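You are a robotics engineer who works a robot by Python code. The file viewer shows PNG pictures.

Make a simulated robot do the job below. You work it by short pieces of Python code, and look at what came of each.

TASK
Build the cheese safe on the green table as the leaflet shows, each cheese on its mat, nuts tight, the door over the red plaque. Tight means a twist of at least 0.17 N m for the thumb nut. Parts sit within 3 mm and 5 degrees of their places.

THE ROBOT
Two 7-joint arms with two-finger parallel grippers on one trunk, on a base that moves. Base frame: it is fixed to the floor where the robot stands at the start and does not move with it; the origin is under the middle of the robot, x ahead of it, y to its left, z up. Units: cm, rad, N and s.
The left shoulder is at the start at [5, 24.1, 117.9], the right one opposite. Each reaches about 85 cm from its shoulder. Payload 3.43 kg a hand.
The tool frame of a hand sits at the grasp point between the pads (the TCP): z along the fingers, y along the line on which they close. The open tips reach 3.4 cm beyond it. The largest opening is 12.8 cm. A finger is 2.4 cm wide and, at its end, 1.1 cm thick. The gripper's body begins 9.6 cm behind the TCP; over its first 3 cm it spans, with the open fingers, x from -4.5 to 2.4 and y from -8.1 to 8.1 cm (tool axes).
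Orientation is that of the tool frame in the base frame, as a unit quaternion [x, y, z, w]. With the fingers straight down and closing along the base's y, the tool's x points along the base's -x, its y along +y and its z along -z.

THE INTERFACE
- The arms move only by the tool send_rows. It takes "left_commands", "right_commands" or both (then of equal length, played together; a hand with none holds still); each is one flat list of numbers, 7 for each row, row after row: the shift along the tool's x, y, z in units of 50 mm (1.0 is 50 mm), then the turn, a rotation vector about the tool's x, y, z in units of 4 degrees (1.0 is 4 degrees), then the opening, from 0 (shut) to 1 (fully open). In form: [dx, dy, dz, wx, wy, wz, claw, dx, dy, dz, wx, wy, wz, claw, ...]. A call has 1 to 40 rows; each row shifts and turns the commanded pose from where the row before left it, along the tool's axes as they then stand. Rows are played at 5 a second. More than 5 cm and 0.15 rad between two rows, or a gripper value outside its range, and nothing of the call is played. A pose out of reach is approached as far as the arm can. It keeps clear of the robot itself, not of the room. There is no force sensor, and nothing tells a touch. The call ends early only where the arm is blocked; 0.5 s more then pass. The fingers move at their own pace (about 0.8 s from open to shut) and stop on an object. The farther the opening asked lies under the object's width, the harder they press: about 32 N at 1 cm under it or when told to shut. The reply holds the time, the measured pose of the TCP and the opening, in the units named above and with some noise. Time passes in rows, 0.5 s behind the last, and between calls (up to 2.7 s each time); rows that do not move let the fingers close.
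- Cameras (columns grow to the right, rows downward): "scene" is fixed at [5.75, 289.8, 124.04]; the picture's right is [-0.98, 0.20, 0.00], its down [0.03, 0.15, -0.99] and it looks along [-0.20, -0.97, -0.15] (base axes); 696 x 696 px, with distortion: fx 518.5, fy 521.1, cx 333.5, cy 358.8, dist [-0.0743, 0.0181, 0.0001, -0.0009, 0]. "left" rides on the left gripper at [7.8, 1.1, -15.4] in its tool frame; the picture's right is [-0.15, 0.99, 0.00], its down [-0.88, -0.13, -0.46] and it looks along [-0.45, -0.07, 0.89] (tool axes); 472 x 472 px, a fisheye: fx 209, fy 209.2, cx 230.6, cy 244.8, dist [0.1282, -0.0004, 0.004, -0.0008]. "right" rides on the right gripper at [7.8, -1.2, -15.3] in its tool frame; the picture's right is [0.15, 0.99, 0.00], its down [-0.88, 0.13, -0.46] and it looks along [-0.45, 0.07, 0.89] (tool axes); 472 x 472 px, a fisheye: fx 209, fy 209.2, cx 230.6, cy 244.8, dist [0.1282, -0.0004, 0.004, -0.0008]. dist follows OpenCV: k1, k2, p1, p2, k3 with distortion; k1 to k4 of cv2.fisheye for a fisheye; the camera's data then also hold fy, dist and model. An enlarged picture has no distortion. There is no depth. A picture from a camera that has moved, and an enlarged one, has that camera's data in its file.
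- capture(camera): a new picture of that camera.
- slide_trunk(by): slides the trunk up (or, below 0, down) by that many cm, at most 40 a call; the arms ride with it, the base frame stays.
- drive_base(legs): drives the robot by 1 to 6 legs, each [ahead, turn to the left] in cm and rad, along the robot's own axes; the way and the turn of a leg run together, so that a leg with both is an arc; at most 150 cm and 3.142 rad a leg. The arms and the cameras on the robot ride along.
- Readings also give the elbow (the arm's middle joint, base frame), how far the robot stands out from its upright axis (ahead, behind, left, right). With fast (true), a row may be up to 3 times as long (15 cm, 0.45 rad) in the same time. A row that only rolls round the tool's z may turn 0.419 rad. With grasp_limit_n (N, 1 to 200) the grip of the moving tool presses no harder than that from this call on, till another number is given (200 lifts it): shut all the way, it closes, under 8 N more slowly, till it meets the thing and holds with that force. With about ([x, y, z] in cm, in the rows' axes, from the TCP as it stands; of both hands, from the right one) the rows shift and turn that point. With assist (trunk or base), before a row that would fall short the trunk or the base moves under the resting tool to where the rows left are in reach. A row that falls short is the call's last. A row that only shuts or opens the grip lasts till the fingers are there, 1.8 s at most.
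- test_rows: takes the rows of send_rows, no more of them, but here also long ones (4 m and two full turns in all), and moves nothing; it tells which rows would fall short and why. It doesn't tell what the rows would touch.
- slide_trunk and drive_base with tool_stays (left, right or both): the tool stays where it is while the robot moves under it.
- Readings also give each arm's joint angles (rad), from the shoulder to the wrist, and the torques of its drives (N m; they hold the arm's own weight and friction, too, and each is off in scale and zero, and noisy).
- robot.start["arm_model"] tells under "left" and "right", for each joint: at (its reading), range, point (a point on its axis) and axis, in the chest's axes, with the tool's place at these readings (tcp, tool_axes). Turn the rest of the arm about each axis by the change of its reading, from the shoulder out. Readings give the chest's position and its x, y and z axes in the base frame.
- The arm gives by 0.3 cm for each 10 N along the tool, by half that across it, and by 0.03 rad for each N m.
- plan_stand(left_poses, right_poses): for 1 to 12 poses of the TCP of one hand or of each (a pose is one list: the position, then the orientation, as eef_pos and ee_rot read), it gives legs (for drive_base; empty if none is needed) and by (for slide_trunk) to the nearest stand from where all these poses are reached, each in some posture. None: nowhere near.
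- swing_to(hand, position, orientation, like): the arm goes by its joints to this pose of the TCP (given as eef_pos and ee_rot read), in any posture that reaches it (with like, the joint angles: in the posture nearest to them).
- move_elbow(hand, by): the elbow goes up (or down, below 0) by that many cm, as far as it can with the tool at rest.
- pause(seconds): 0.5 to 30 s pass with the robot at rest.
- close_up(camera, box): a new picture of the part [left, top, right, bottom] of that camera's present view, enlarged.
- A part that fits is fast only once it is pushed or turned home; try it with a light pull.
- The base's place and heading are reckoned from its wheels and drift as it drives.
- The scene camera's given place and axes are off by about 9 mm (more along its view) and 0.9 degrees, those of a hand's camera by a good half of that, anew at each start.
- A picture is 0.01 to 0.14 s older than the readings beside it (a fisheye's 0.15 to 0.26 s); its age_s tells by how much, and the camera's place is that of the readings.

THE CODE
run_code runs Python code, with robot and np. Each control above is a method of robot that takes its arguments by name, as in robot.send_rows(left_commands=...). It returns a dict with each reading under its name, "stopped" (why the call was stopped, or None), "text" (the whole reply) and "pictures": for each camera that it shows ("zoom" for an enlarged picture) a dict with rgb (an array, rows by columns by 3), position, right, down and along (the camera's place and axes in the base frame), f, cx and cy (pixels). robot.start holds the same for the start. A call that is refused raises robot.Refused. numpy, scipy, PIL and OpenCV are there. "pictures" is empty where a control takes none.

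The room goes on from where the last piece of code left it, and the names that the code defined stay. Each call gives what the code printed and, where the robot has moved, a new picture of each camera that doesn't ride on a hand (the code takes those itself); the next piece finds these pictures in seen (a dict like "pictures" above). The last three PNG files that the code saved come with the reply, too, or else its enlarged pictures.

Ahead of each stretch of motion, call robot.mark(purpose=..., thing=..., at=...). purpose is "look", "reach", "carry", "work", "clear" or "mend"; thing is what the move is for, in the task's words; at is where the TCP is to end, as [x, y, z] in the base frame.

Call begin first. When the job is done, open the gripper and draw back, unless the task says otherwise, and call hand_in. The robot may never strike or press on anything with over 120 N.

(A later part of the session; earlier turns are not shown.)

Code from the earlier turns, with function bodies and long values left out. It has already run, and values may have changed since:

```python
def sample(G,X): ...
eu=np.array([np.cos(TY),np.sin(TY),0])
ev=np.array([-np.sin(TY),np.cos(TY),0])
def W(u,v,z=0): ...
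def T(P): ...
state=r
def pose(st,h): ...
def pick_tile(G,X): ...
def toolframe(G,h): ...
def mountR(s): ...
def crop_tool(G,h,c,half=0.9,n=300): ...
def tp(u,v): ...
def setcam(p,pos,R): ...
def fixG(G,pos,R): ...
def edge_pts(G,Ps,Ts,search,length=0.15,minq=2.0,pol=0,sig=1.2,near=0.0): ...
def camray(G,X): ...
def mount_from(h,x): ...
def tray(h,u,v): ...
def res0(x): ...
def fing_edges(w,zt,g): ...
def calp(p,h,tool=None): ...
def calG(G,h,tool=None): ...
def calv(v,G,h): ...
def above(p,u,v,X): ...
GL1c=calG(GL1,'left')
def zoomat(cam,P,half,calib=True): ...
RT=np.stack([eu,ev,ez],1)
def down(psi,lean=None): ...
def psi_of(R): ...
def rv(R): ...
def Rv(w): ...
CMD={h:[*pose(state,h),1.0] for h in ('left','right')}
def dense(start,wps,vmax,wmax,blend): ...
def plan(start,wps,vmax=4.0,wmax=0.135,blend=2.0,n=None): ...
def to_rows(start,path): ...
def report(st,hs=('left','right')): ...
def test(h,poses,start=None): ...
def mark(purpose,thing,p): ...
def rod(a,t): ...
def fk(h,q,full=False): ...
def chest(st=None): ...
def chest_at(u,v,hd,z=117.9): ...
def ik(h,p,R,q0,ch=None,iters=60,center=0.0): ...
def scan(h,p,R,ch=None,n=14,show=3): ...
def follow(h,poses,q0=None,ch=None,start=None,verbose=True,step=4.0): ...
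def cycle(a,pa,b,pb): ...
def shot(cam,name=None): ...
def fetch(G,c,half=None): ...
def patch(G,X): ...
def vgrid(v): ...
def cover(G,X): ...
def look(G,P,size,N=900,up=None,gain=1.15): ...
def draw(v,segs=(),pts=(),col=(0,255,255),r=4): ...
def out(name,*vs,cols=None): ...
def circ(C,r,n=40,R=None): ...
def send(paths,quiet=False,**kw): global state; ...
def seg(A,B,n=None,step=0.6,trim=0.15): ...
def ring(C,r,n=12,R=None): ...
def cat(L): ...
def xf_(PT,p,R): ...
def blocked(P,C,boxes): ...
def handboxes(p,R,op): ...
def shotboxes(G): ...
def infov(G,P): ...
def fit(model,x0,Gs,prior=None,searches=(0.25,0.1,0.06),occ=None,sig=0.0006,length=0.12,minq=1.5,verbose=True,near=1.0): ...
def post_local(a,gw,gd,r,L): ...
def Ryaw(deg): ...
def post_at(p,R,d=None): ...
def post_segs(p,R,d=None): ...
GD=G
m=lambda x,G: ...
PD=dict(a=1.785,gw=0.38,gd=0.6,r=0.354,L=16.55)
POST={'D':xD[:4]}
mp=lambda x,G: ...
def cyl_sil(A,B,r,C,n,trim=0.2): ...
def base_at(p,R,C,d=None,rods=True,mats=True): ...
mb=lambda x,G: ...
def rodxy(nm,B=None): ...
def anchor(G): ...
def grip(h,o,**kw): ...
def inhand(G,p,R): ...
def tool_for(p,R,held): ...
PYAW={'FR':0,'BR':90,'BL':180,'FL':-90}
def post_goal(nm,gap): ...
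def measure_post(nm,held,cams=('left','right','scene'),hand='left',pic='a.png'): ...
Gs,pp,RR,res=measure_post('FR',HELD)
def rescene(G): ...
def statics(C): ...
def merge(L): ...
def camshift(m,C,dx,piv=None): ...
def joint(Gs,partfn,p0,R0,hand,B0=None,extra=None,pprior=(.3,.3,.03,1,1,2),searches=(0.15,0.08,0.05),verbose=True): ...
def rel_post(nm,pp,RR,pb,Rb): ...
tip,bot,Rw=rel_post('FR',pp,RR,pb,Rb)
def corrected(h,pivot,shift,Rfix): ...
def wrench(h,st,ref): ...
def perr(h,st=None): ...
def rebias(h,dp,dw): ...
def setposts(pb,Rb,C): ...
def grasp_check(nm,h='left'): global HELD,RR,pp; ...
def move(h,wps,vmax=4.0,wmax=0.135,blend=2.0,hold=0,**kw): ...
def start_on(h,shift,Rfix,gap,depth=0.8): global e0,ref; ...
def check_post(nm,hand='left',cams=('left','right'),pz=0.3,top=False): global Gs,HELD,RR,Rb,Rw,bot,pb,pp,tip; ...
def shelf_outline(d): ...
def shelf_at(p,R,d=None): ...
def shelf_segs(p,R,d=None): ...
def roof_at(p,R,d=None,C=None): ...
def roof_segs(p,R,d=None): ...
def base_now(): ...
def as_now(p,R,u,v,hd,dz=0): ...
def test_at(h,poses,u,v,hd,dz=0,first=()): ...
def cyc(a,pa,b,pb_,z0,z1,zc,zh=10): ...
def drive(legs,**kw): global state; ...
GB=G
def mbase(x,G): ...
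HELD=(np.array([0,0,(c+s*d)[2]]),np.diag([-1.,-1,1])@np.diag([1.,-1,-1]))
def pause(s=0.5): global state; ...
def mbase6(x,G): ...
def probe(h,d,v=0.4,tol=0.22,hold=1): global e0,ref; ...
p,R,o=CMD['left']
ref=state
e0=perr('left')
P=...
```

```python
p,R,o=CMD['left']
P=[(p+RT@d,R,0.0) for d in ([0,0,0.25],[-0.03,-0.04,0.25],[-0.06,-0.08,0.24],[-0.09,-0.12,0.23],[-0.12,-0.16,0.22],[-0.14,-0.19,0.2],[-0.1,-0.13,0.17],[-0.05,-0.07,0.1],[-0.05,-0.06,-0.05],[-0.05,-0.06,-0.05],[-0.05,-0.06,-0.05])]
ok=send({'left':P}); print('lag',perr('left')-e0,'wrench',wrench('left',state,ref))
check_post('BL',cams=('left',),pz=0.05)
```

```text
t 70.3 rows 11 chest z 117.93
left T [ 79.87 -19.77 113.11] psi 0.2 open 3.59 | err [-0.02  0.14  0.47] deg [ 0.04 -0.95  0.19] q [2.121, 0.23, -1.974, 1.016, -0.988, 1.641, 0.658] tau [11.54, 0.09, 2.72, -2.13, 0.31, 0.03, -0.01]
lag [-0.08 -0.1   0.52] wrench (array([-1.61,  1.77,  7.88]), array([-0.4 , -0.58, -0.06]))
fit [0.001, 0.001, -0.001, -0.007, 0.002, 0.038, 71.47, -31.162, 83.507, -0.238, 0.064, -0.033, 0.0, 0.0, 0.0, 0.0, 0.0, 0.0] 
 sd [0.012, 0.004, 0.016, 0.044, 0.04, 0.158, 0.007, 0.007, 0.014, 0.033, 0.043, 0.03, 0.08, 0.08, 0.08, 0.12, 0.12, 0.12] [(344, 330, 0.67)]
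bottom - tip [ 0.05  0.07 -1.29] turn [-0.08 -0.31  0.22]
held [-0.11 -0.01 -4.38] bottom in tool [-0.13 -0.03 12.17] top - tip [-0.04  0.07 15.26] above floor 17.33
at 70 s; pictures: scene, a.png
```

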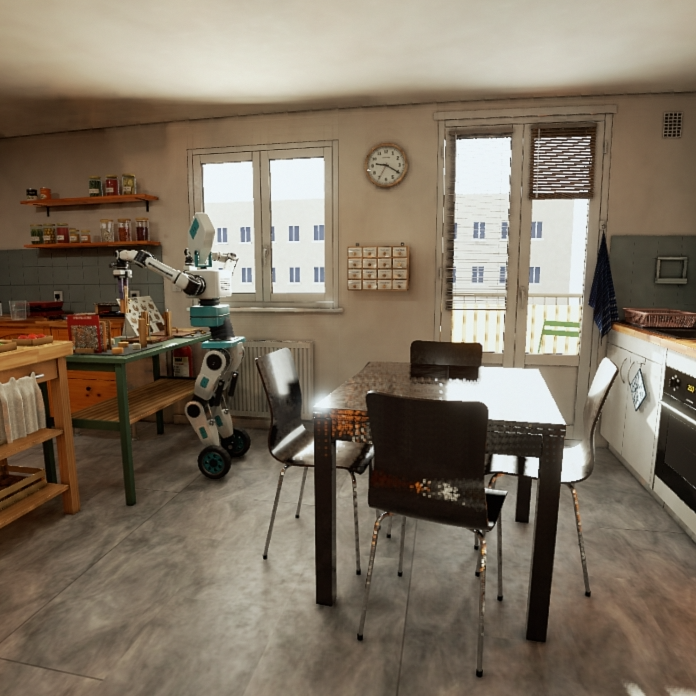

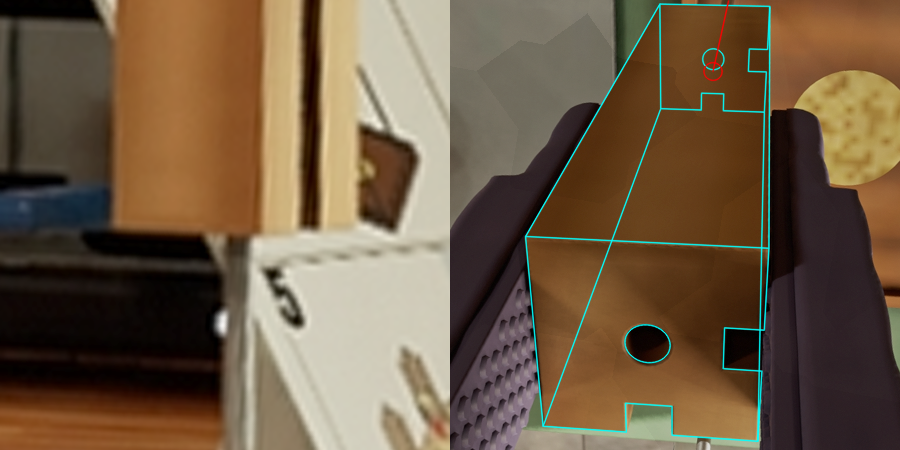

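```python
p,R,o=CMD['left']
piv=p+R@(HELD[0]-HELD[1][:,2]*(PD['L']-1.3))
Rt_=Rv(RT@np.radians([-1.8,1.9,0])); 
def tilted(f,d): Rf=Rv(rv(Rt_)*f); return (piv+RT@np.array(d,float)+Rf@(p-piv),Rf@R,0.0)
P=[tilted(0,[0,0,0.7]),tilted(0.5,[0.05,0.06,0.8]),tilted(1,[0.12,0.13,0.8]),tilted(1,[0.12,0.13,0.75]),tilted(1,[0.12,0.13,0.55]),tilted(1,[0.12,0.13,0.35]),tilted(1,[0.12,0.13,0.15]),tilted(1,[0.12,0.13,0.0])]
ok=send({'left':P+[P[-1]]*2}); print('lag',perr('left')-e0,'wrench',wrench('left',state,ref))
check_post('BL',cams=('left',),pz=0.05)
```

```text
t 72.4 rows 10 chest z 117.92
left T [ 80.24 -19.4  112.65] psi 0.0 open 3.59 | err [-0.13  0.04  0.03] deg [-0.34 -0.26  0.09] q [2.084, 0.227, -1.962, 0.941, -0.965, 1.674, 0.606] tau [16.03, 2.14, 3.36, -3.26, -0.98, -0.07, 0.03]
lag [-0.19 -0.2   0.08] wrench (array([ 5.17, -3.13,  2.95]), array([-0.2 ,  1.79, -0.15]))
fit [-0.005, 0.003, -0.007, -0.008, -0.017, -0.097, 71.414, -31.216, 83.549, -0.225, 0.041, -0.146, 0.0, 0.0, 0.0, 0.0, 0.0, 0.0] 
 sd [0.013, 0.004, 0.016, 0.041, 0.043, 0.179, 0.009, 0.007, 0.015, 0.033, 0.041, 0.034, 0.08, 0.08, 0.08, 0.12, 0.12, 0.12] [(348, 341, 0.83)]
bottom - tip [ 0.03  0.07 -1.68] turn [-2.23  2.24 -0.02]
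held [-0.11 -0.01 -4.38] bottom in tool [-0.13 -0.03 12.17] top - tip [ 0.64  0.7  14.84] above floor 16.95
at 72 s; pictures: scene, a.png
```

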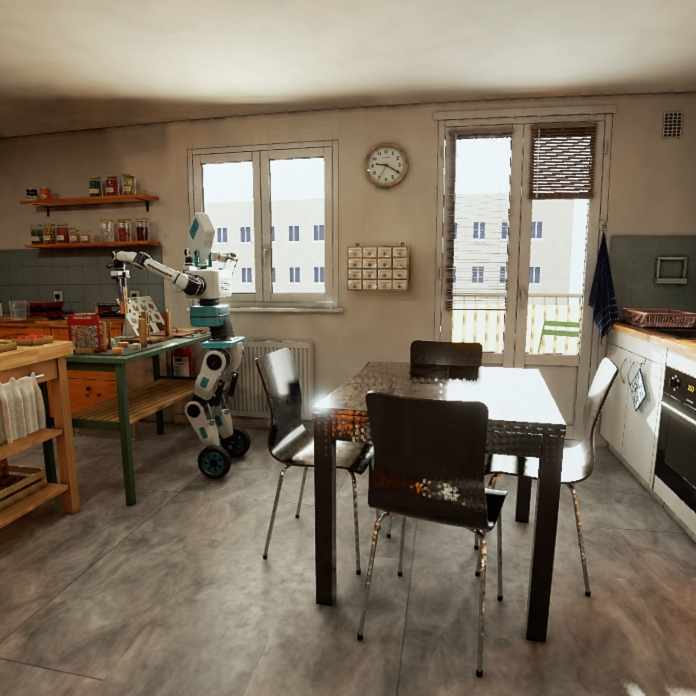

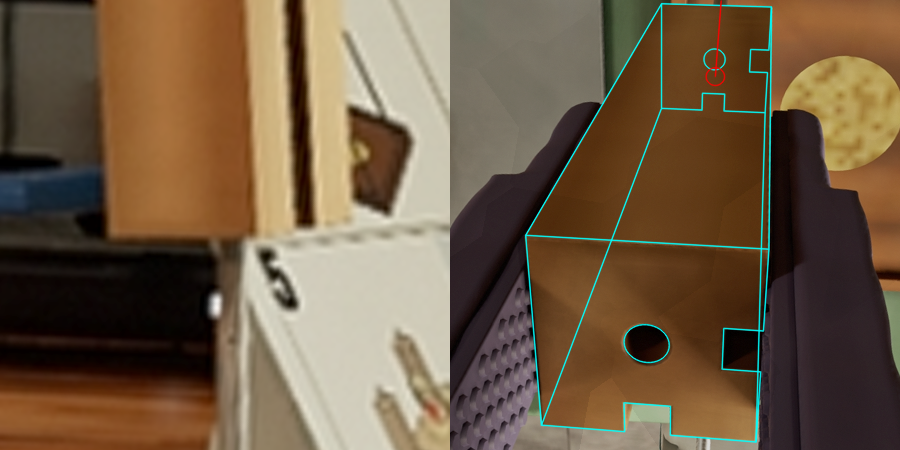

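```python
pn,Rn=corrected('left',bot,RT@[-.07,-.13,-0.3],Rv(RT@np.radians([2.0,-2.1,0])))
mark('work','corner post down the back left rod',pn-[0,0,16.6])
ok=move('left',[dict(p=pn,R=Rn,n=2),dict(p=pn-[0,0,0.7],v=0.5)],blend=0.5); lag=perr('left')-e0; print(lag,wrench('left',state,ref))
if ok and lag[2]<0.25:
    ok=move('left',[dict(p=CMD['left'][0]-[0,0,4],v=1.0)],blend=0.8,hold=2); print(perr('left')-e0,wrench('left',state,ref))
else: pause()
check_post('BL',cams=('left',),pz=0.1)
```

```text
t 73.5 rows 4 chest z 117.92
left T [ 79.9  -19.94 111.59] psi 0.2 open 3.59 | err [ 0.04  0.05 -0.05] deg [ 0.13 -0.45  0.18] q [2.101, 0.239, -1.977, 1.047, -1.002, 1.614, 0.674] tau [16.01, 0.53, 4.42, -3.96, -0.08, -0.07, -0.04]
[-0.02 -0.19 -0.  ] (array([-4.68,  2.35, -1.33]), array([-0.78, -1.  , -0.03]))
t 75.0 rows 7 chest z 117.92
left T [ 79.87 -19.88 107.56] psi 0.1 open 3.59 | err [ 0.02  0.12 -0.08] deg [ 0.01 -0.48  0.07] q [2.053, 0.269, -1.995, 1.129, -1.035, 1.531, 0.709] tau [16.04, 0.85, 4.95, -3.36, -0.17, 0.0, -0.03]
[-0.04 -0.12 -0.03] (array([ 0.43,  0.93, -0.1 ]), array([-0.28,  0.15,  0.05]))
fit [0.012, -0.008, 0.024, -0.002, 0.046, 0.255, 71.404, -31.107, 83.505, -0.248, 0.094, 0.051, 0.0, 0.0, 0.0, 0.0, 0.0, 0.0] 
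 sd [0.011, 0.005, 0.014, 0.041, 0.044, 0.165, 0.006, 0.008, 0.012, 0.03, 0.049, 0.028, 0.08, 0.08, 0.08, 0.12, 0.12, 0.12] [(279, 269, 0.62)]
bottom - tip [ 0.05 -0.   -6.77] turn [-0.02 -0.18  0.25]
held [-0.1 -0.  -4.4] bottom in tool [-0.13 -0.02 12.15] top - tip [ 0.01 -0.02  9.78] above floor 11.84
at 75 s; pictures: scene, a.png
```

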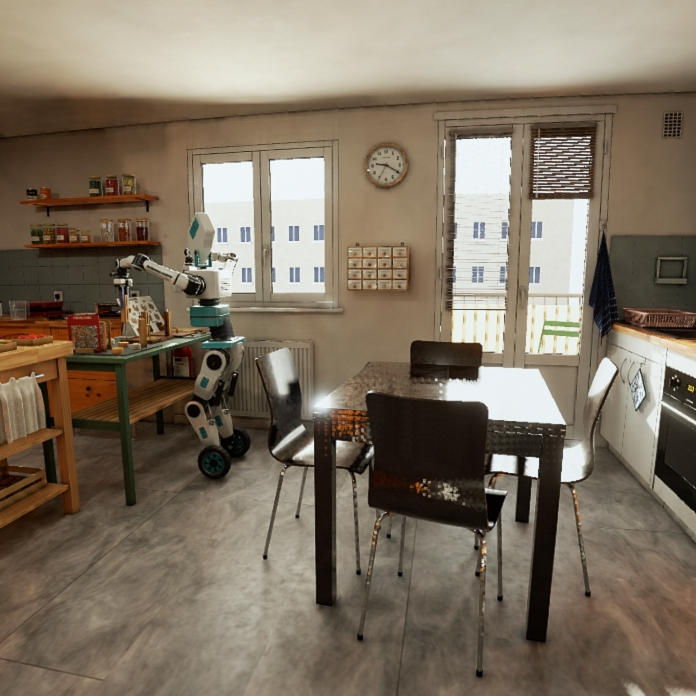

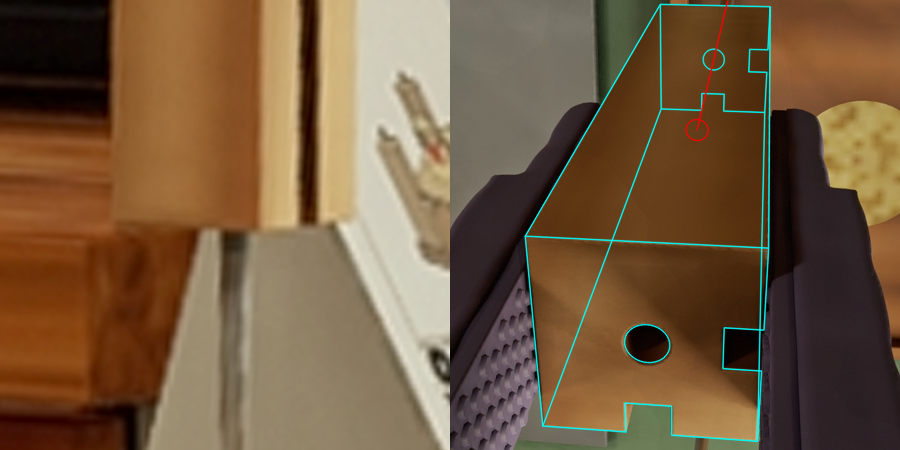

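```python
ref=state; e0=perr('left')
pn,Rn=corrected('left',bot,RT@[0,0,-10.6],Rv(RT@np.radians([0,.1,-.2])))
ok=move('left',[dict(p=pn,R=Rn,v=1.8)],blend=1.0); lag=perr('left')-e0; print(lag,wrench('left',state,ref))
if ok and lag[2]<0.3:
    ok=move('left',[dict(p=CMD['left'][0]-[0,0,1.35],v=0.6)],blend=0.5,hold=2); print(perr('left')-e0,wrench('left',state,ref))
else: pause()
check_post('BL',cams=('left',),pz=0.1)
```

```text
t 76.8 rows 7 chest z 118.16
left T [ 79.92 -19.92  96.96] psi 0.1 open 3.59 | err [ 0.05  0.08 -0.08] deg [-0.06 -0.24  0.27] q [1.902, 0.286, -2.072, 1.223, -1.122, 1.323, 0.759] tau [16.57, 0.68, 4.93, -3.73, -0.69, -0.44, 0.01]
[ 0.03 -0.04  0.  ] (array([-0.78,  0.47,  0.37]), array([-0.25,  0.52, -0.05]))
t 77.8 rows 5 chest z 118.24
left T [ 79.88 -19.8   96.4 ] psi 0.2 open 3.59 | err [0.   0.2  0.71] deg [-0.14 -0.38  0.38] q [1.89, 0.284, -2.073, 1.222, -1.129, 1.314, 0.759] tau [10.67, 0.03, 1.87, -2.05, -0.86, -1.33, 0.04]
[-0.01  0.08  0.79] (array([ 1.34,  0.53, 13.88]), array([ 0.03,  1.85, -0.13]))
fit [0.015, -0.011, 0.012, 0.078, 0.038, 0.142, 71.378, -31.12, 83.567, -0.25, -0.014, 0.229, 0.0, 0.0, 0.0, 0.0, 0.0, 0.0] 
 sd [0.009, 0.005, 0.013, 0.038, 0.035, 0.133, 0.007, 0.007, 0.014, 0.035, 0.027, 0.048, 0.08, 0.08, 0.08, 0.12, 0.12, 0.12] [(190, 174, 0.65)]
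bottom - tip [  0.01  -0.01 -17.79] turn [ 0.04 -0.19  0.47]
held [-0.08  0.01 -4.41] bottom in tool [-0.13 -0.03 12.14] top - tip [ 0.02 -0.02 -1.24] above floor 0.78
at 78 s; pictures: scene, a.png
```

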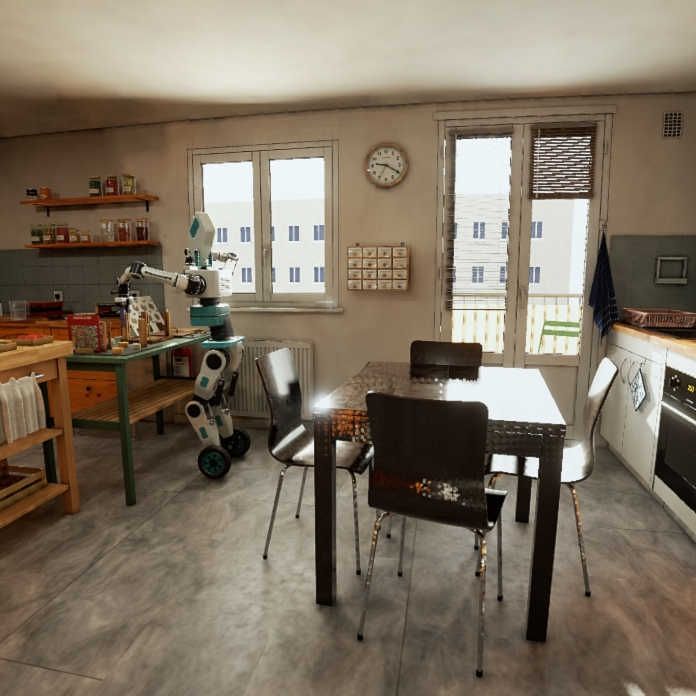

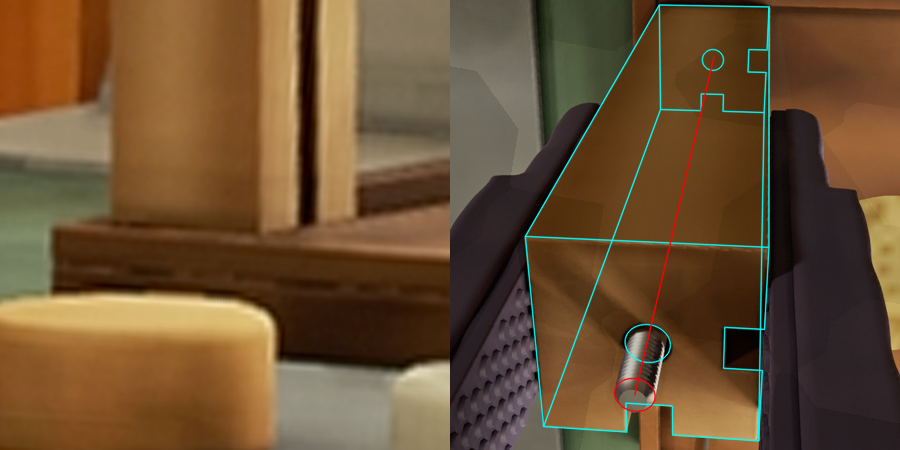

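```python
p,R,o=CMD['left']; Rn=Rv(RT@np.radians([0,0,-0.45]))@R
P=[(p+RT@d,Rn,0.0) for d in ([0,0,0.9],[-0.13,-0.15,1.0],[-0.15,-0.17,0.95],[-0.15,-0.17,0.65],[-0.15,-0.17,0.3],[-0.12,-0.14,0.0],[-0.08,-0.1,-0.05],[-0.08,-0.1,-0.05],[-0.08,-0.1,-0.05])]
ok=send({'left':P}); print('lag',perr('left')-e0,'wrench',wrench('left',state,ref))
check_post('BL',cams=('left',),pz=0.05)
```

```text
t 79.7 rows 9 chest z 118.16
left T [ 79.91 -19.81  95.65] psi -0.7 open 3.59 | err [0.11 0.29 0.01] deg [ 0.01 -0.58 -0.09] q [1.88, 0.286, -2.075, 1.23, -1.141, 1.3, 0.754] tau [14.92, -0.5, 5.45, -2.05, 0.21, -0.65, -0.04]
lag [0.09 0.17 0.09] wrench (array([3.65, 2.25, 2.61]), array([0.21, 1.05, 0.01]))
fit [-0.002, 0.006, -0.0, -0.012, 0.037, -0.128, 71.426, -31.101, 83.616, -0.372, 0.161, 0.097, 0.0, 0.0, 0.0, 0.0, 0.0, 0.0] 
 sd [0.009, 0.006, 0.013, 0.043, 0.071, 0.156, 0.007, 0.008, 0.017, 0.032, 0.034, 0.046, 0.08, 0.08, 0.08, 0.12, 0.12, 0.12] [(183, 162, 0.8)]
bottom - tip [ -0.01   0.03 -18.65] turn [-0.05 -0.08 -0.42]
held [-0.09  0.   -4.41] bottom in tool [-0.14 -0.03 12.14] top - tip [-0.   -0.01 -2.1 ] above floor -0.03
at 80 s; pictures: scene, a.png
```

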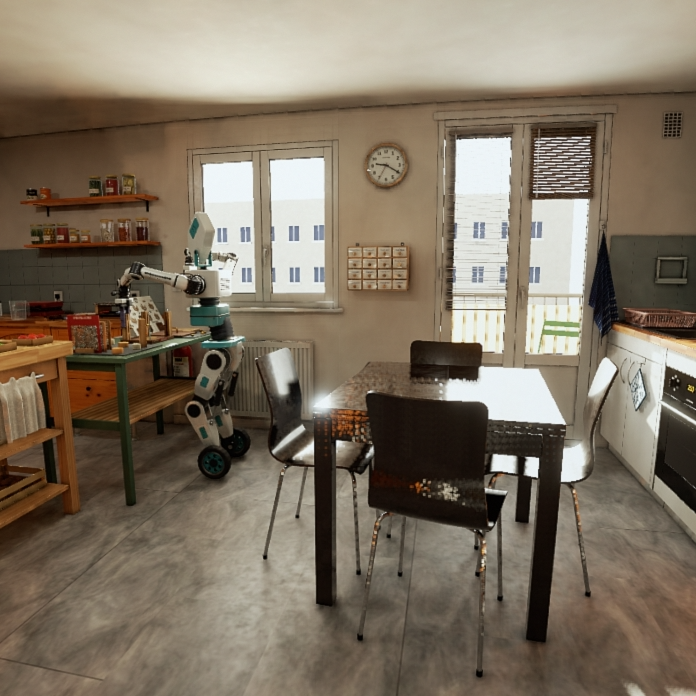

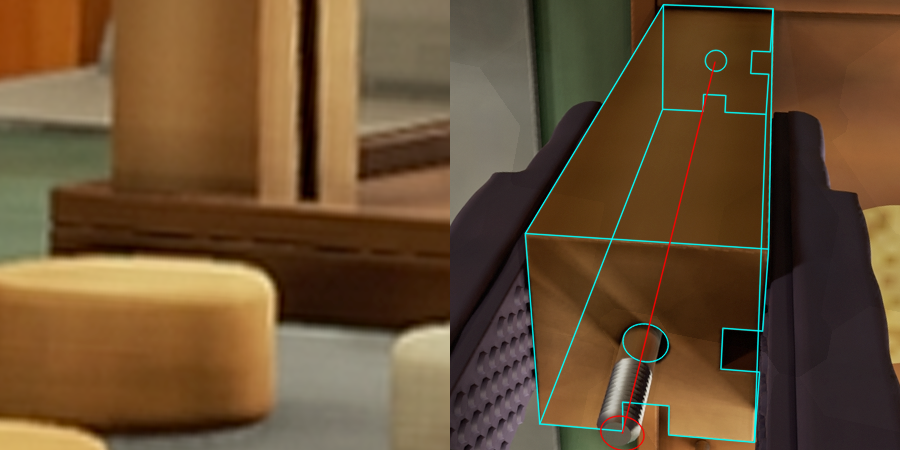

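```python
SET=['FR','BR','BL']; BASE=np.array([71.41,-31.16,83.55,-0.3])
rebias('left',[.03,.1,-.05],[0,-.35,.1])
q=POST['A']; pA=W(*q[:2],97.5); RA=down(q[3]); p0=CMD['left'][0]
wps=[dict(p=[p0[0],p0[1],109],o=0.46),dict(p=(p0+pA)/2*[1,1,0]+[0,0,110],R=down(290),w=0.145),dict(p=pA+[0,0,8],R=RA,o=0.5,w=0.145),dict(p=pA+[0,0,2.5],v=3),dict(p=pA,v=2,o=0.45)]
t=test('left',[(wps[0]['p'],CMD['left'][1]),(wps[1]['p'],down(290)),(pA+[0,0,8],RA),(pA,RA),(pA+[0,0,8],RA),(W(60,-8,119),down(250)),(rodxy('FL')+[0,0,34.5],down(270)),(rodxy('FL')+[0,0,15],down(270)),(rodxy('FL')+[0,0,26],down(270)),(W(69.3,.6,100),down(230)),(W(69.3,.6,86),down(230)),(W(69.3,.6,108),down(230)),(W(71.4,-35.6,108),down(230)),(W(71.4,-35.6,87.2),down(230))])
if 'every row' in t['text']:
    mark('clear','corner post',wps[0]['p']); grip('left',0.44,quiet=True)
    mark('reach','last corner post',pA)
    ok=move('left',wps)
    if ok: grip('left',0.0); G=grasp_check('A')
```

```text
every row is in reach
t 85.9 rows 25 chest z 118.13
left T [56.89 -0.58 97.42] psi -137.7 open 5.81 | err [ 0.07 -0.01 -0.08] deg [ 0.    0.   -0.31] q [2.007, 1.347, -1.937, 2.265, -1.461, 1.557, -1.55] tau [6.88, -3.0, 4.81, -1.13, -0.17, -0.03, -0.01]
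t 87.1 rows 1 chest z 118.12
left T [56.87 -0.61 97.41] psi -137.3 open 3.55 | err [ 0.05 -0.04 -0.09] deg [ 0.15 -0.45  0.16] q [2.007, 1.351, -1.936, 2.274, -1.468, 1.555, -1.536] tau [7.27, -3.75, 5.36, -1.22, -0.03, -0.05, 0.03]
fit [0.02, -0.082, 0.016, 0.254, -0.385, 0.421] 
 sd [0.012, 0.007, 0.021, 0.039, 0.046, 0.173] [(64, 56, 0.39)]
in tool [ 0.09 -0.01 -1.73] axis [ 0. -0. -1.] yaw -0.3310574842826246
at 87 s; pictures: scene, a.png
```

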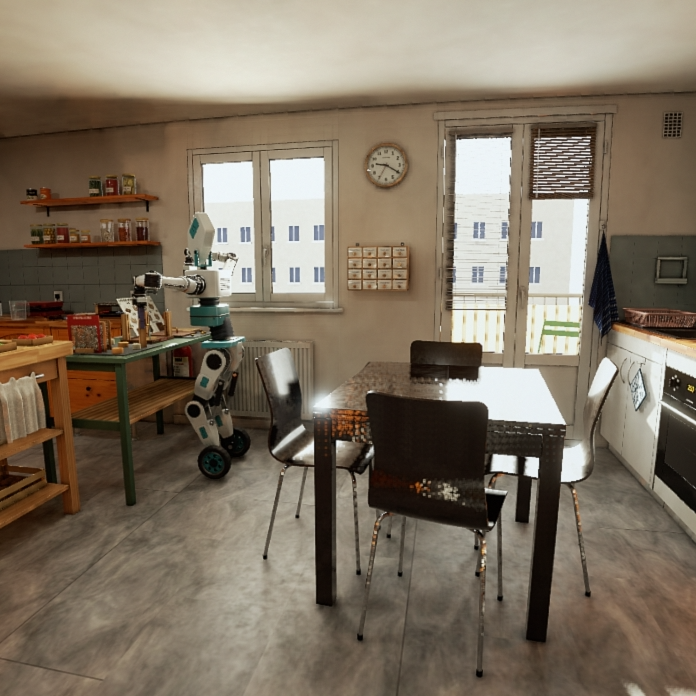

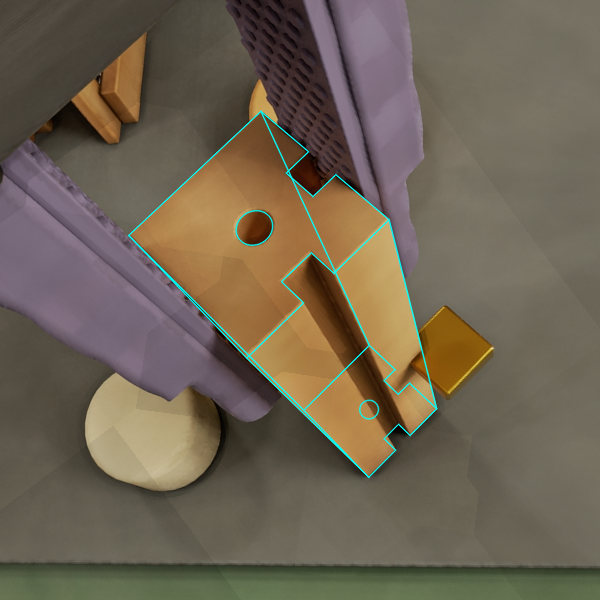

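```python
del POST['A']
LEAN=Rv(RT@np.radians([1.8,1.8,0]))   # top toward +u, -v
pt_,Rt_=post_goal('FL',0.4); b_=pt_-[0,0,PD['L']]
pg,Rg=tool_for(b_+LEAN@(pt_-b_),LEAN@Rt_,HELD)
mark('carry','corner post onto the front left rod',pg-[0,0,19])
p0=CMD['left'][0]
ok=move('left',[dict(p=p0+[0,0,3],v=2),dict(p=p0+RT@[2,-3,14],R=down(238)),dict(p=W(61,-10,119.5),R=down(258)),dict(p=pg+[0,0,1.5]+2.5*ev-0.5*eu,R=Rg),dict(p=pg,v=1.7)],hold=2)
check_post('FL',cams=('left','right'),pz=0.05)
```

```text
t 90.2 rows 15 chest z 117.98
left T [ 63.59 -20.17 117.37] psi -90.6 open 3.55 | err [-0.01  0.02  0.01] deg [0.24 0.06 0.05] q [2.306, 0.503, -1.775, 1.674, -0.909, 1.719, -0.483] tau [11.68, 0.68, 5.08, -3.34, -0.06, 0.11, -0.08]
fit [0.001, 0.04, -0.057, -0.205, -0.047, -0.641, 71.516, -31.071, 83.483, -0.454, -0.001, 0.033, 0.12, -0.058, 0.007, 0.071, 0.04, 0.064] 
 sd [0.005, 0.013, 0.019, 0.049, 0.032, 0.136, 0.005, 0.005, 0.01, 0.017, 0.027, 0.027, 0.029, 0.036, 0.034, 0.036, 0.034, 0.029] [(437, 421, 0.69), (199, 196, 0.49)]
bottom - tip [-0.08 -0.11  0.44] turn [ 1.77  1.77 -0.41]
held [ 0.06 -0.02 -1.67] bottom in tool [ 0.09  0.   14.88] top - tip [ 0.44 -0.62 16.98] above floor 19.05
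at 90 s; pictures: scene, a.png
```

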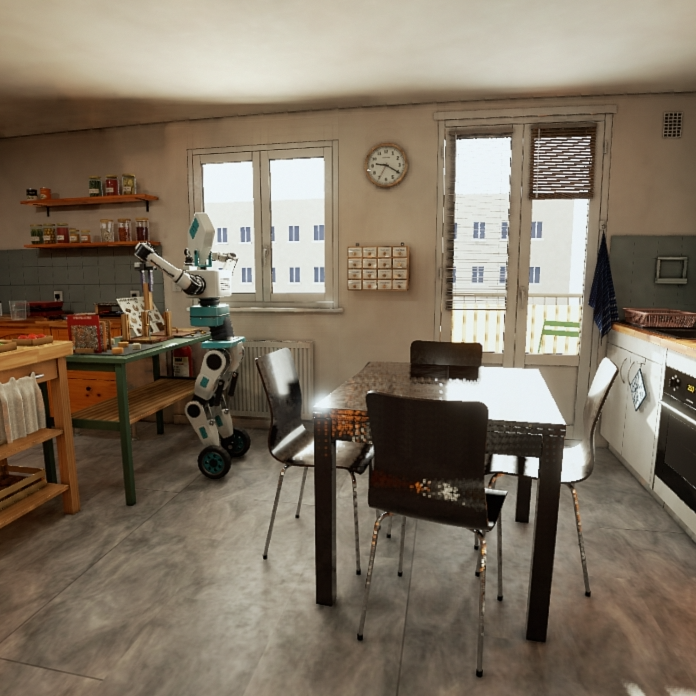

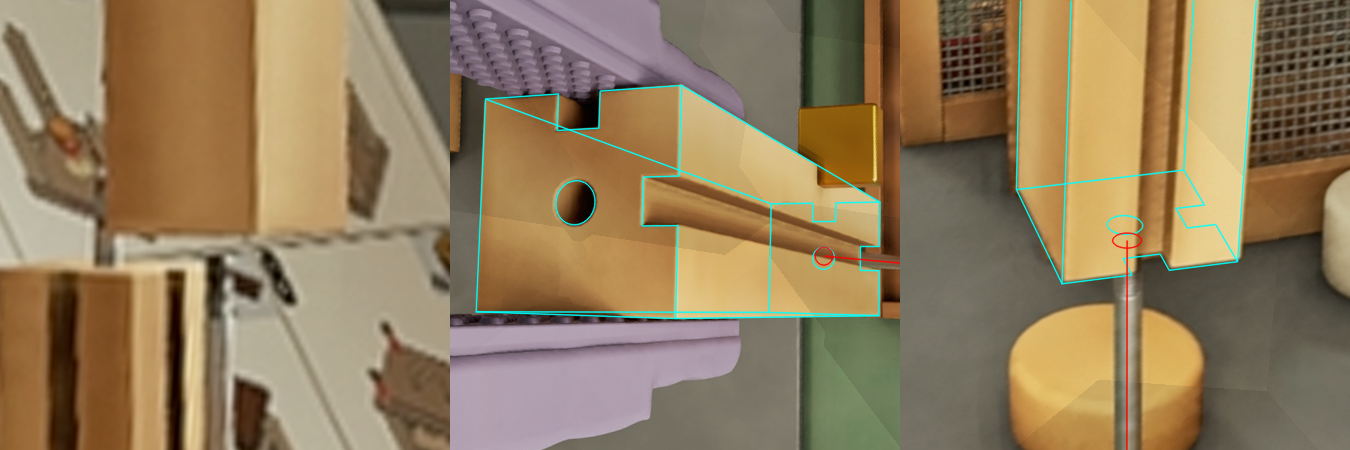

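```python
ref=state; e0=perr('left')
pn,Rn=corrected('left',bot,RT@[.08,.08,0],Rv(RT@np.radians([.45,.45,.2])))
mark('work','corner post down the front left rod',pn-[0,0,19])
P=[(pn+RT@d,Rn,0.0) for d in ([0,0,-0.1],[0,0,-0.35],[0,0,-0.8],[0.04,-0.04,-1.2],[0.06,-0.06,-1.5],[0.06,-0.06,-1.75],[0.06,-0.06,-2.0],[0.06,-0.06,-2.25],[0.06,-0.06,-2.25],[0.06,-0.06,-2.25])]
ok=send({'left':P}); print('lag',perr('left')-e0,'wrench',wrench('left',state,ref))
check_post('FL',cams=('left','right'),pz=0.05)
```

```text
t 92.3 rows 10 chest z 117.98
left T [ 63.88 -20.22 115.15] psi -90.6 open 3.55 | err [0.03 0.06 0.05] deg [ 0.65 -0.13 -0.1 ] q [2.272, 0.497, -1.792, 1.71, -0.942, 1.684, -0.464] tau [11.89, 0.13, 5.53, -3.42, 0.07, -0.79, 0.0]
lag [0.04 0.04 0.04] wrench (array([0.24, 2.6 , 0.71]), array([ 0.13,  0.36, -0.13]))
fit [-0.005, -0.008, 0.013, 0.057, -0.025, 0.105, 71.553, -31.009, 83.551, -0.467, 0.017, 0.031, 0.069, -0.092, -0.045, 0.04, 0.052, 0.069] 
 sd [0.005, 0.013, 0.019, 0.046, 0.029, 0.16, 0.005, 0.005, 0.009, 0.02, 0.029, 0.026, 0.028, 0.039, 0.037, 0.037, 0.035, 0.03] [(427, 406, 0.67), (200, 198, 0.47)]
bottom - tip [ 0.03  0.11 -1.83] turn [ 2.78  2.05 -0.38]
held [ 0.06 -0.01 -1.69] bottom in tool [ 0.08  0.   14.86] top - tip [ 0.63 -0.7  14.69] above floor 16.77
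at 92 s; pictures: scene, a.png
```

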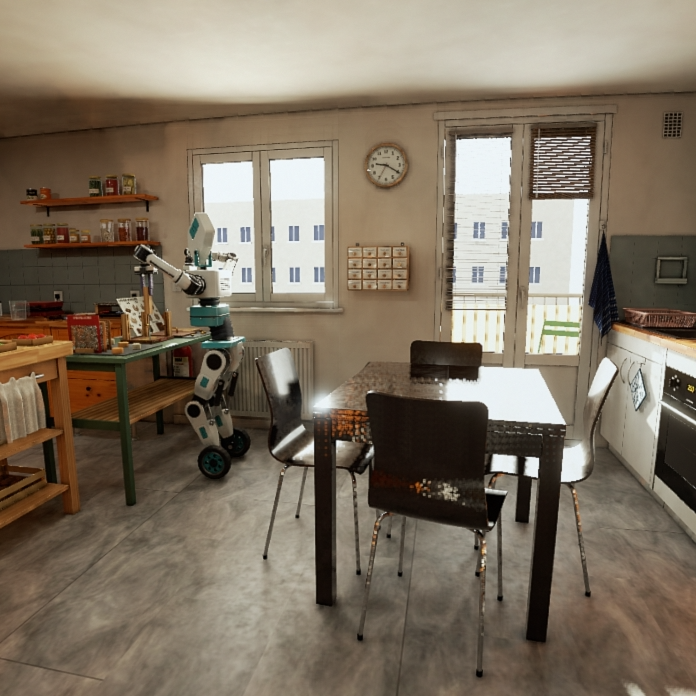

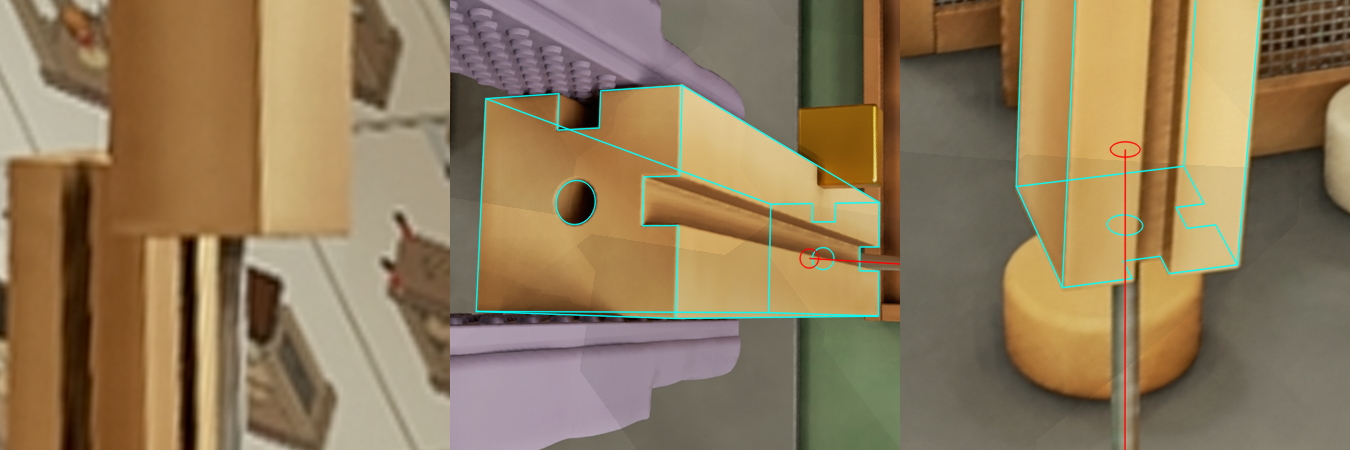

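```python
pn,Rn=corrected('left',bot,RT@[-.03,.06,-0.3],Rv(RT@np.radians([-2.35,-2.1,0.25])))
ok=move('left',[dict(p=pn,R=Rn,n=2),dict(p=pn-[0,0,1.2],v=0.6)],blend=0.5); lag=perr('left')-e0; print(lag,wrench('left',state,ref))
if ok and lag[2]<0.25:
    ok=move('left',[dict(p=CMD['left'][0]-[0,0,14.0],v=1.7)],blend=1.0,hold=2); print(perr('left')-e0,wrench('left',state,ref))
else: pause()
check_post('FL',cams=('left','right'),pz=0.1)
```

```text
t 93.6 rows 5 chest z 117.98
left T [ 63.39 -19.55 113.67] psi -90.5 open 3.55 | err [0.11 0.06 0.04] deg [ 0.18 -0.02 -0.3 ] q [2.26, 0.579, -1.789, 1.813, -0.977, 1.611, -0.438] tau [11.16, 0.13, 5.57, -3.57, 0.01, -0.24, -0.02]
[0.12 0.04 0.03] (array([-1.55,  2.58,  0.14]), array([-0.08, -0.34,  0.04]))
t 96.1 rows 12 chest z 118.01
left T [ 63.42 -19.53  99.54] psi -90.3 open 3.55 | err [ 0.13  0.09 -0.09] deg [ 0.21 -0.18 -0.14] q [2.059, 0.593, -1.958, 2.002, -1.241, 1.323, -0.332] tau [12.0, -0.84, 6.39, -2.18, 0.22, -0.81, 0.0]
[ 0.14  0.06 -0.1 ] (array([ 3.88,  5.03, -0.02]), array([-0.31,  0.98, -0.1 ]))
fit [0.022, 0.032, -0.035, -0.057, 0.046, -0.36, 71.531, -31.034, 83.443, -0.46, 0.008, 0.014, 0.121, -0.066, 0.041, 0.014, 0.033, 0.107] 
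 sd [0.007, 0.012, 0.021, 0.048, 0.041, 0.158, 0.005, 0.005, 0.006, 0.026, 0.025, 0.029, 0.034, 0.042, 0.034, 0.042, 0.04, 0.032] [(314, 273, 0.81), (207, 204, 0.53)]
bottom - tip [  0.08   0.02 -17.39] turn [-0.2  -0.03 -0.38]
held [ 0.03 -0.03 -1.65] bottom in tool [ 0.07 -0.   14.9 ] top - tip [ 0.08  0.08 -0.84] above floor 1.21
at 96 s; pictures: scene, a.png
```

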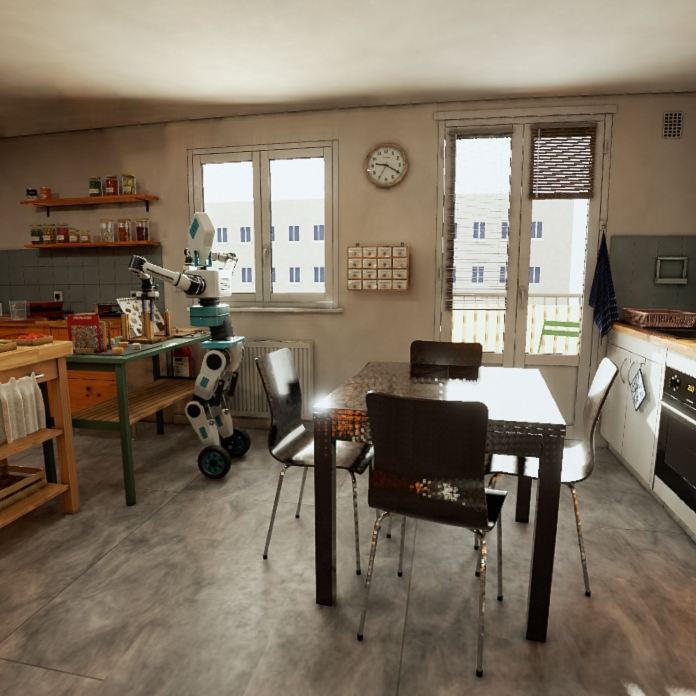

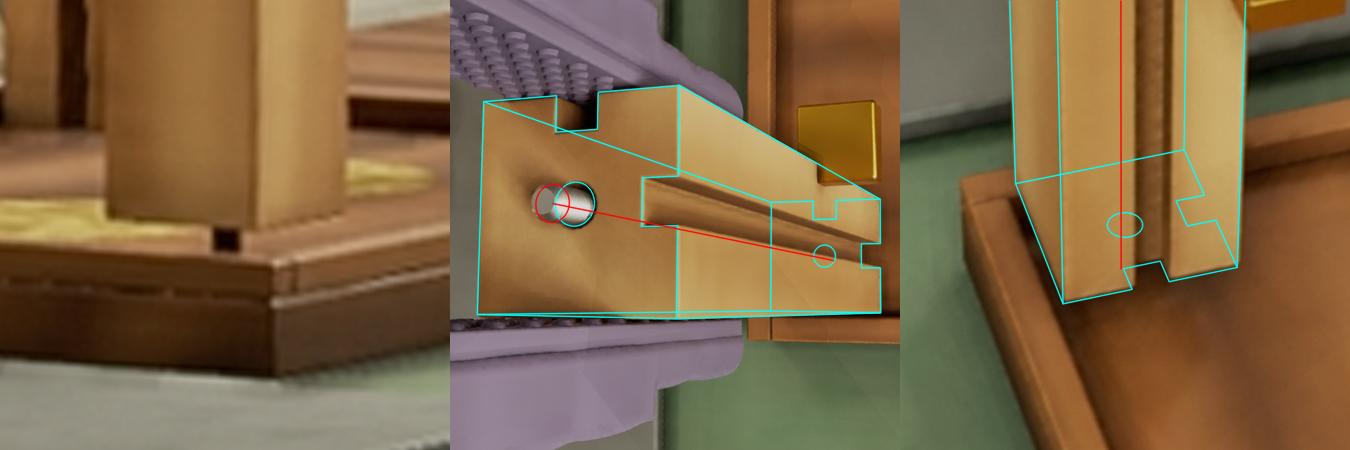

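```python
ref=state; e0=perr('left')
pn,Rn=corrected('left',bot,RT@[0,0,-1.32],Rv(RT@np.radians([0,0,0.25])))
ok=move('left',[dict(p=pn,R=Rn,v=0.45)],blend=0.5,hold=2); print(perr('left')-e0,wrench('left',state,ref))
check_post('FL',cams=('left','right'),pz=0.05)
def cheese_at(p,R,r,H,rho,C,n=28):
    "p: middle of the bottom"
    P=[];Tn=[]; Cl=R.T@(C-p); a=np.arange(n)*2*np.pi/n
    rad=np.stack([np.cos(a),np.sin(a),0*a],1); t=np.stack([-np.sin(a),np.cos(a),0*a],1); bad=[]
    for z,sg in ((H-rho,1),(rho,-1)):
        c=(r-rho)*rad+[0,0,z]; d=Cl-c; d-=t*(d*t).sum(1)[:,None]; D=np.linalg.norm(d,axis=1)[:,None]; d/=D; s=np.cross(t,d); s*=np.sign((s*rad).sum(1)+1e-9)[:,None]
        k=rho/D; nn=k*d+np.sqrt(1-k*k)*s; q=c+rho*nn; q[nn[:,2]*sg<-0.02]=[0,0,H/2]; P.append(q); Tn.append(t)
    e=cyl_sil(np.array([0,0,rho]),np.array([0,0,H-rho]),r,Cl,3,trim=0.1) if np.hypot(*Cl[:2])>r+1 else (np.tile([0,0,H/2],(6,1)),np.tile([0,0,1.],(6,1)))
    P,Tn=xf_((np.vstack(P+[e[0]]),np.vstack(Tn+[e[1]])),p,R)
    return P,Tn,[(p+R@[0,0,H/2],R,(.3,.3,.3))]
CH={}
for nm,(u,v_) in dict(o1=(1512-900,425),o2=(1029-900,663),w1=(1365-900,712),w2=(1392-900,160)).items(): print(nm,T(o['to'](u,v_)) if isinstance(o,dict) else None)
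```

```text
t 97.4 rows 6 chest z 118.01
left T [ 63.38 -19.44  98.34] psi -90.3 open 3.55 | err [0.09 0.18 0.03] deg [ 0.12 -0.12 -0.39] q [2.035, 0.592, -1.972, 2.007, -1.271, 1.3, -0.323] tau [11.06, -0.7, 5.62, -1.4, 0.12, -1.04, -0.06]
[-0.04  0.09  0.12] (array([ 2.3 , -1.56,  3.53]), array([0.54, 0.71, 0.06]))
fit [-0.003, -0.014, 0.016, 0.135, -0.018, -0.061, 71.539, -31.018, 83.514, -0.491, 0.009, 0.001, 0.123, -0.102, -0.02, -0.008, 0.035, 0.156] 
 sd [0.007, 0.016, 0.023, 0.058, 0.041, 0.194, 0.005, 0.005, 0.006, 0.029, 0.026, 0.026, 0.034, 0.046, 0.033, 0.043, 0.039, 0.035] [(307, 256, 0.86), (204, 201, 0.58)]
bottom - tip [  0.07   0.03 -18.65] turn [-0.09 -0.02 -0.47]
held [ 0.05 -0.03 -1.67] bottom in tool [ 0.04 -0.01 14.88] top - tip [ 0.07  0.05 -2.1 ] above floor -0.04
o1 None
o2 None
w1 None
w2 None
at 97 s; pictures: scene, a.png
```

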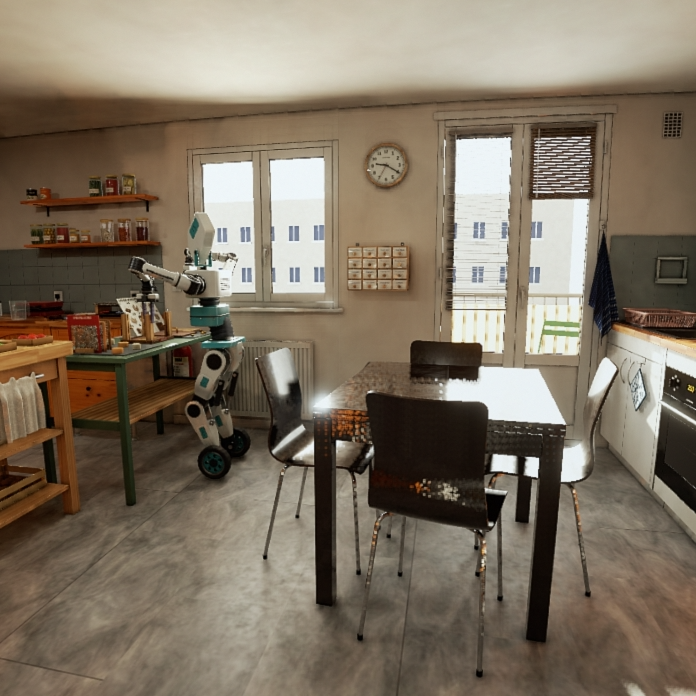

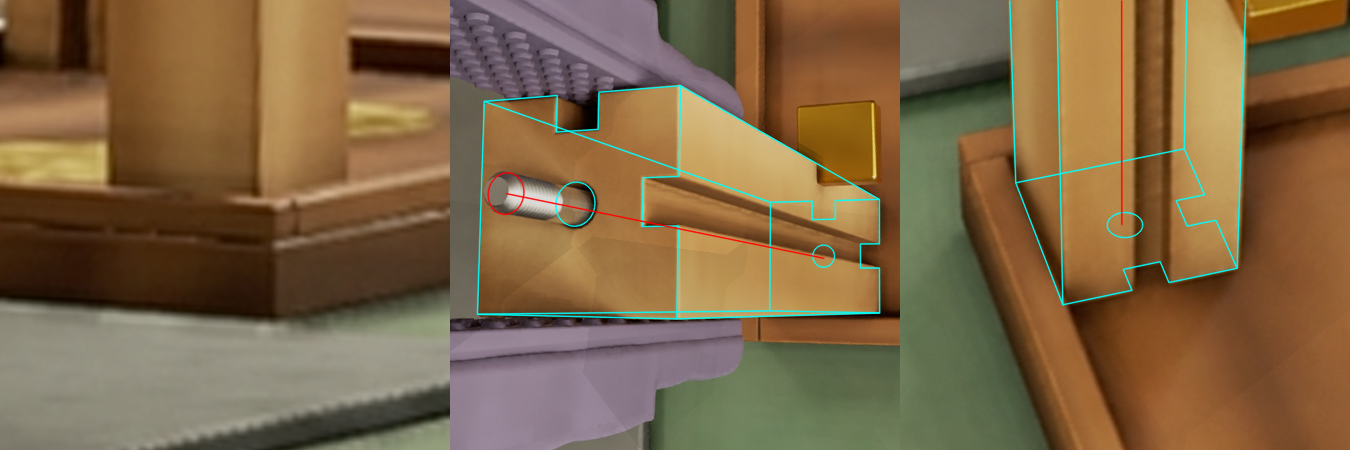

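```python
SET=['FR','BR','BL','FL']; BASE=np.array([71.47,-31.08,83.53,-0.47])
Gr=Gs['right']; MATZ=82.5
def mch(x,G): return cheese_at(W(x[0],x[1],MATZ),RT,x[2],x[3],x[4],G['full']['position'])
bocc=merge(setposts(W(*BASE[:3]),Ryaw(BASE[3]),None))[2]
for nm,x0,GG in (('o1',[69.2,.8,2.85,2.6,.4],[GB,Gr]),('o2',[58.5,22.2,2.85,2.6,.4],[GB,Gr]),('w1',[56.4,7.3,2.1,3.1,.4],[GB,Gr]),('w2',[80.2,6.0,2.1,3.1,.4],[GB])):
    CH[nm]=fit(mch,x0,GG,prior=[1,1,.3,.3,.1],searches=(0.5,0.25,0.12,0.08),occ=bocc)
print('old frame'); 
for nm,x0 in (('o1',[69.4,.4,2.85,2.6,.4]),('w2',[80.5,5.8,2.1,3.1,.4]),('w3',[83.2,-9.2,2.1,3.1,.4])):
    CH[nm+'_old']=fit(mch,x0,[GD,GL1c] if nm!='w2' else [GD],prior=[1,1,.3,.3,.1],searches=(0.5,0.25,0.12,0.08))
def peg_at(p,R,z,c,hw,th):
    cs=[(c-hw,c-hw),(c+hw,c-hw),(c+hw,c+hw),(c-hw,c+hw)]; E=[]
    for i in range(4):
        for zz in (z,z-th): E.append(seg((*cs[i],zz),(*cs[(i+1)%4],zz),5))
    P,Tn=xf_(cat(E),p,R); return P,Tn,[(p+R@[c,c,z-th/2],R,(hw-.03,hw-.03,th/2-.03)),(p+R@[0,0,8.27],R,(1.8,1.8,8.27))]
def mpeg(x,G):
    pb,Rb=W(*BASE[:3]),Ryaw(BASE[3]); return merge([peg_at(rodxy(n),Rb@Rv([0,0,np.radians(PYAW[n])]),*x) for n in SET])
xp=fit(mpeg,[8.0,2.2,0.9,0.6],[Gs['left'],Gr],prior=[1,.5,.3,.2],searches=(0.5,0.25,0.12,0.08))
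vs=[]
for GG in (Gs['left'],Gr):
    v=look(GG,W(71.5,-31,91),30,N=900); m=mpeg(xp,GG); draw(v,pts=m[0],r=1); vs.append(v)
out('a.png',*vs)
```

```text
fit [69.24, 0.666, 2.92, 2.692, 0.393] 
 sd [0.031, 0.03, 0.017, 0.148, 0.091] [(26, 26, 0.13)]
fit [58.547, 22.355, 2.87, 3.463, 0.733] 
 sd [0.007, 0.027, 0.014, 0.19, 0.086] [(36, 36, 0.18), (13, 13, 0.66)]
fit [56.328, 7.249, 2.199, 3.201, 0.417] 
 sd [0.005, 0.008, 0.006, 0.045, 0.055] [(36, 36, 0.14), (34, 29, 1.25)]
fit [79.462, 6.333, 1.711, 6.305, 2.121] 
 sd [0.174, 0.064, 0.016, 0.519, 0.383] [(28, 27, 0.57)]
old frame
fit [69.408, 0.405, 2.877, 2.605, 0.398] 
 sd [0.0, 0.025, 0.011, 0.125, 0.082] [(40, 40, 1.33), (33, 33, 1.33)]
fit [80.877, 5.931, 2.18, 3.258, 0.379] 
 sd [0.022, 0.017, 0.011, 0.184, 0.099] [(36, 36, 0.17)]
fit [83.923, -9.166, 2.081, 3.232, 0.014] 
 sd [0.012, 0.01, 0.01, 0.044, 0.051] [(30, 24, 0.79), (35, 33, 0.57)]
fit [8.14, 2.285, 0.951, -0.003] 
 sd [0.01, 0.004, 0.003, 0.013] [(134, 96, 1.3), (49, 46, 0.76)]
at 97 s; pictures: a.png
```

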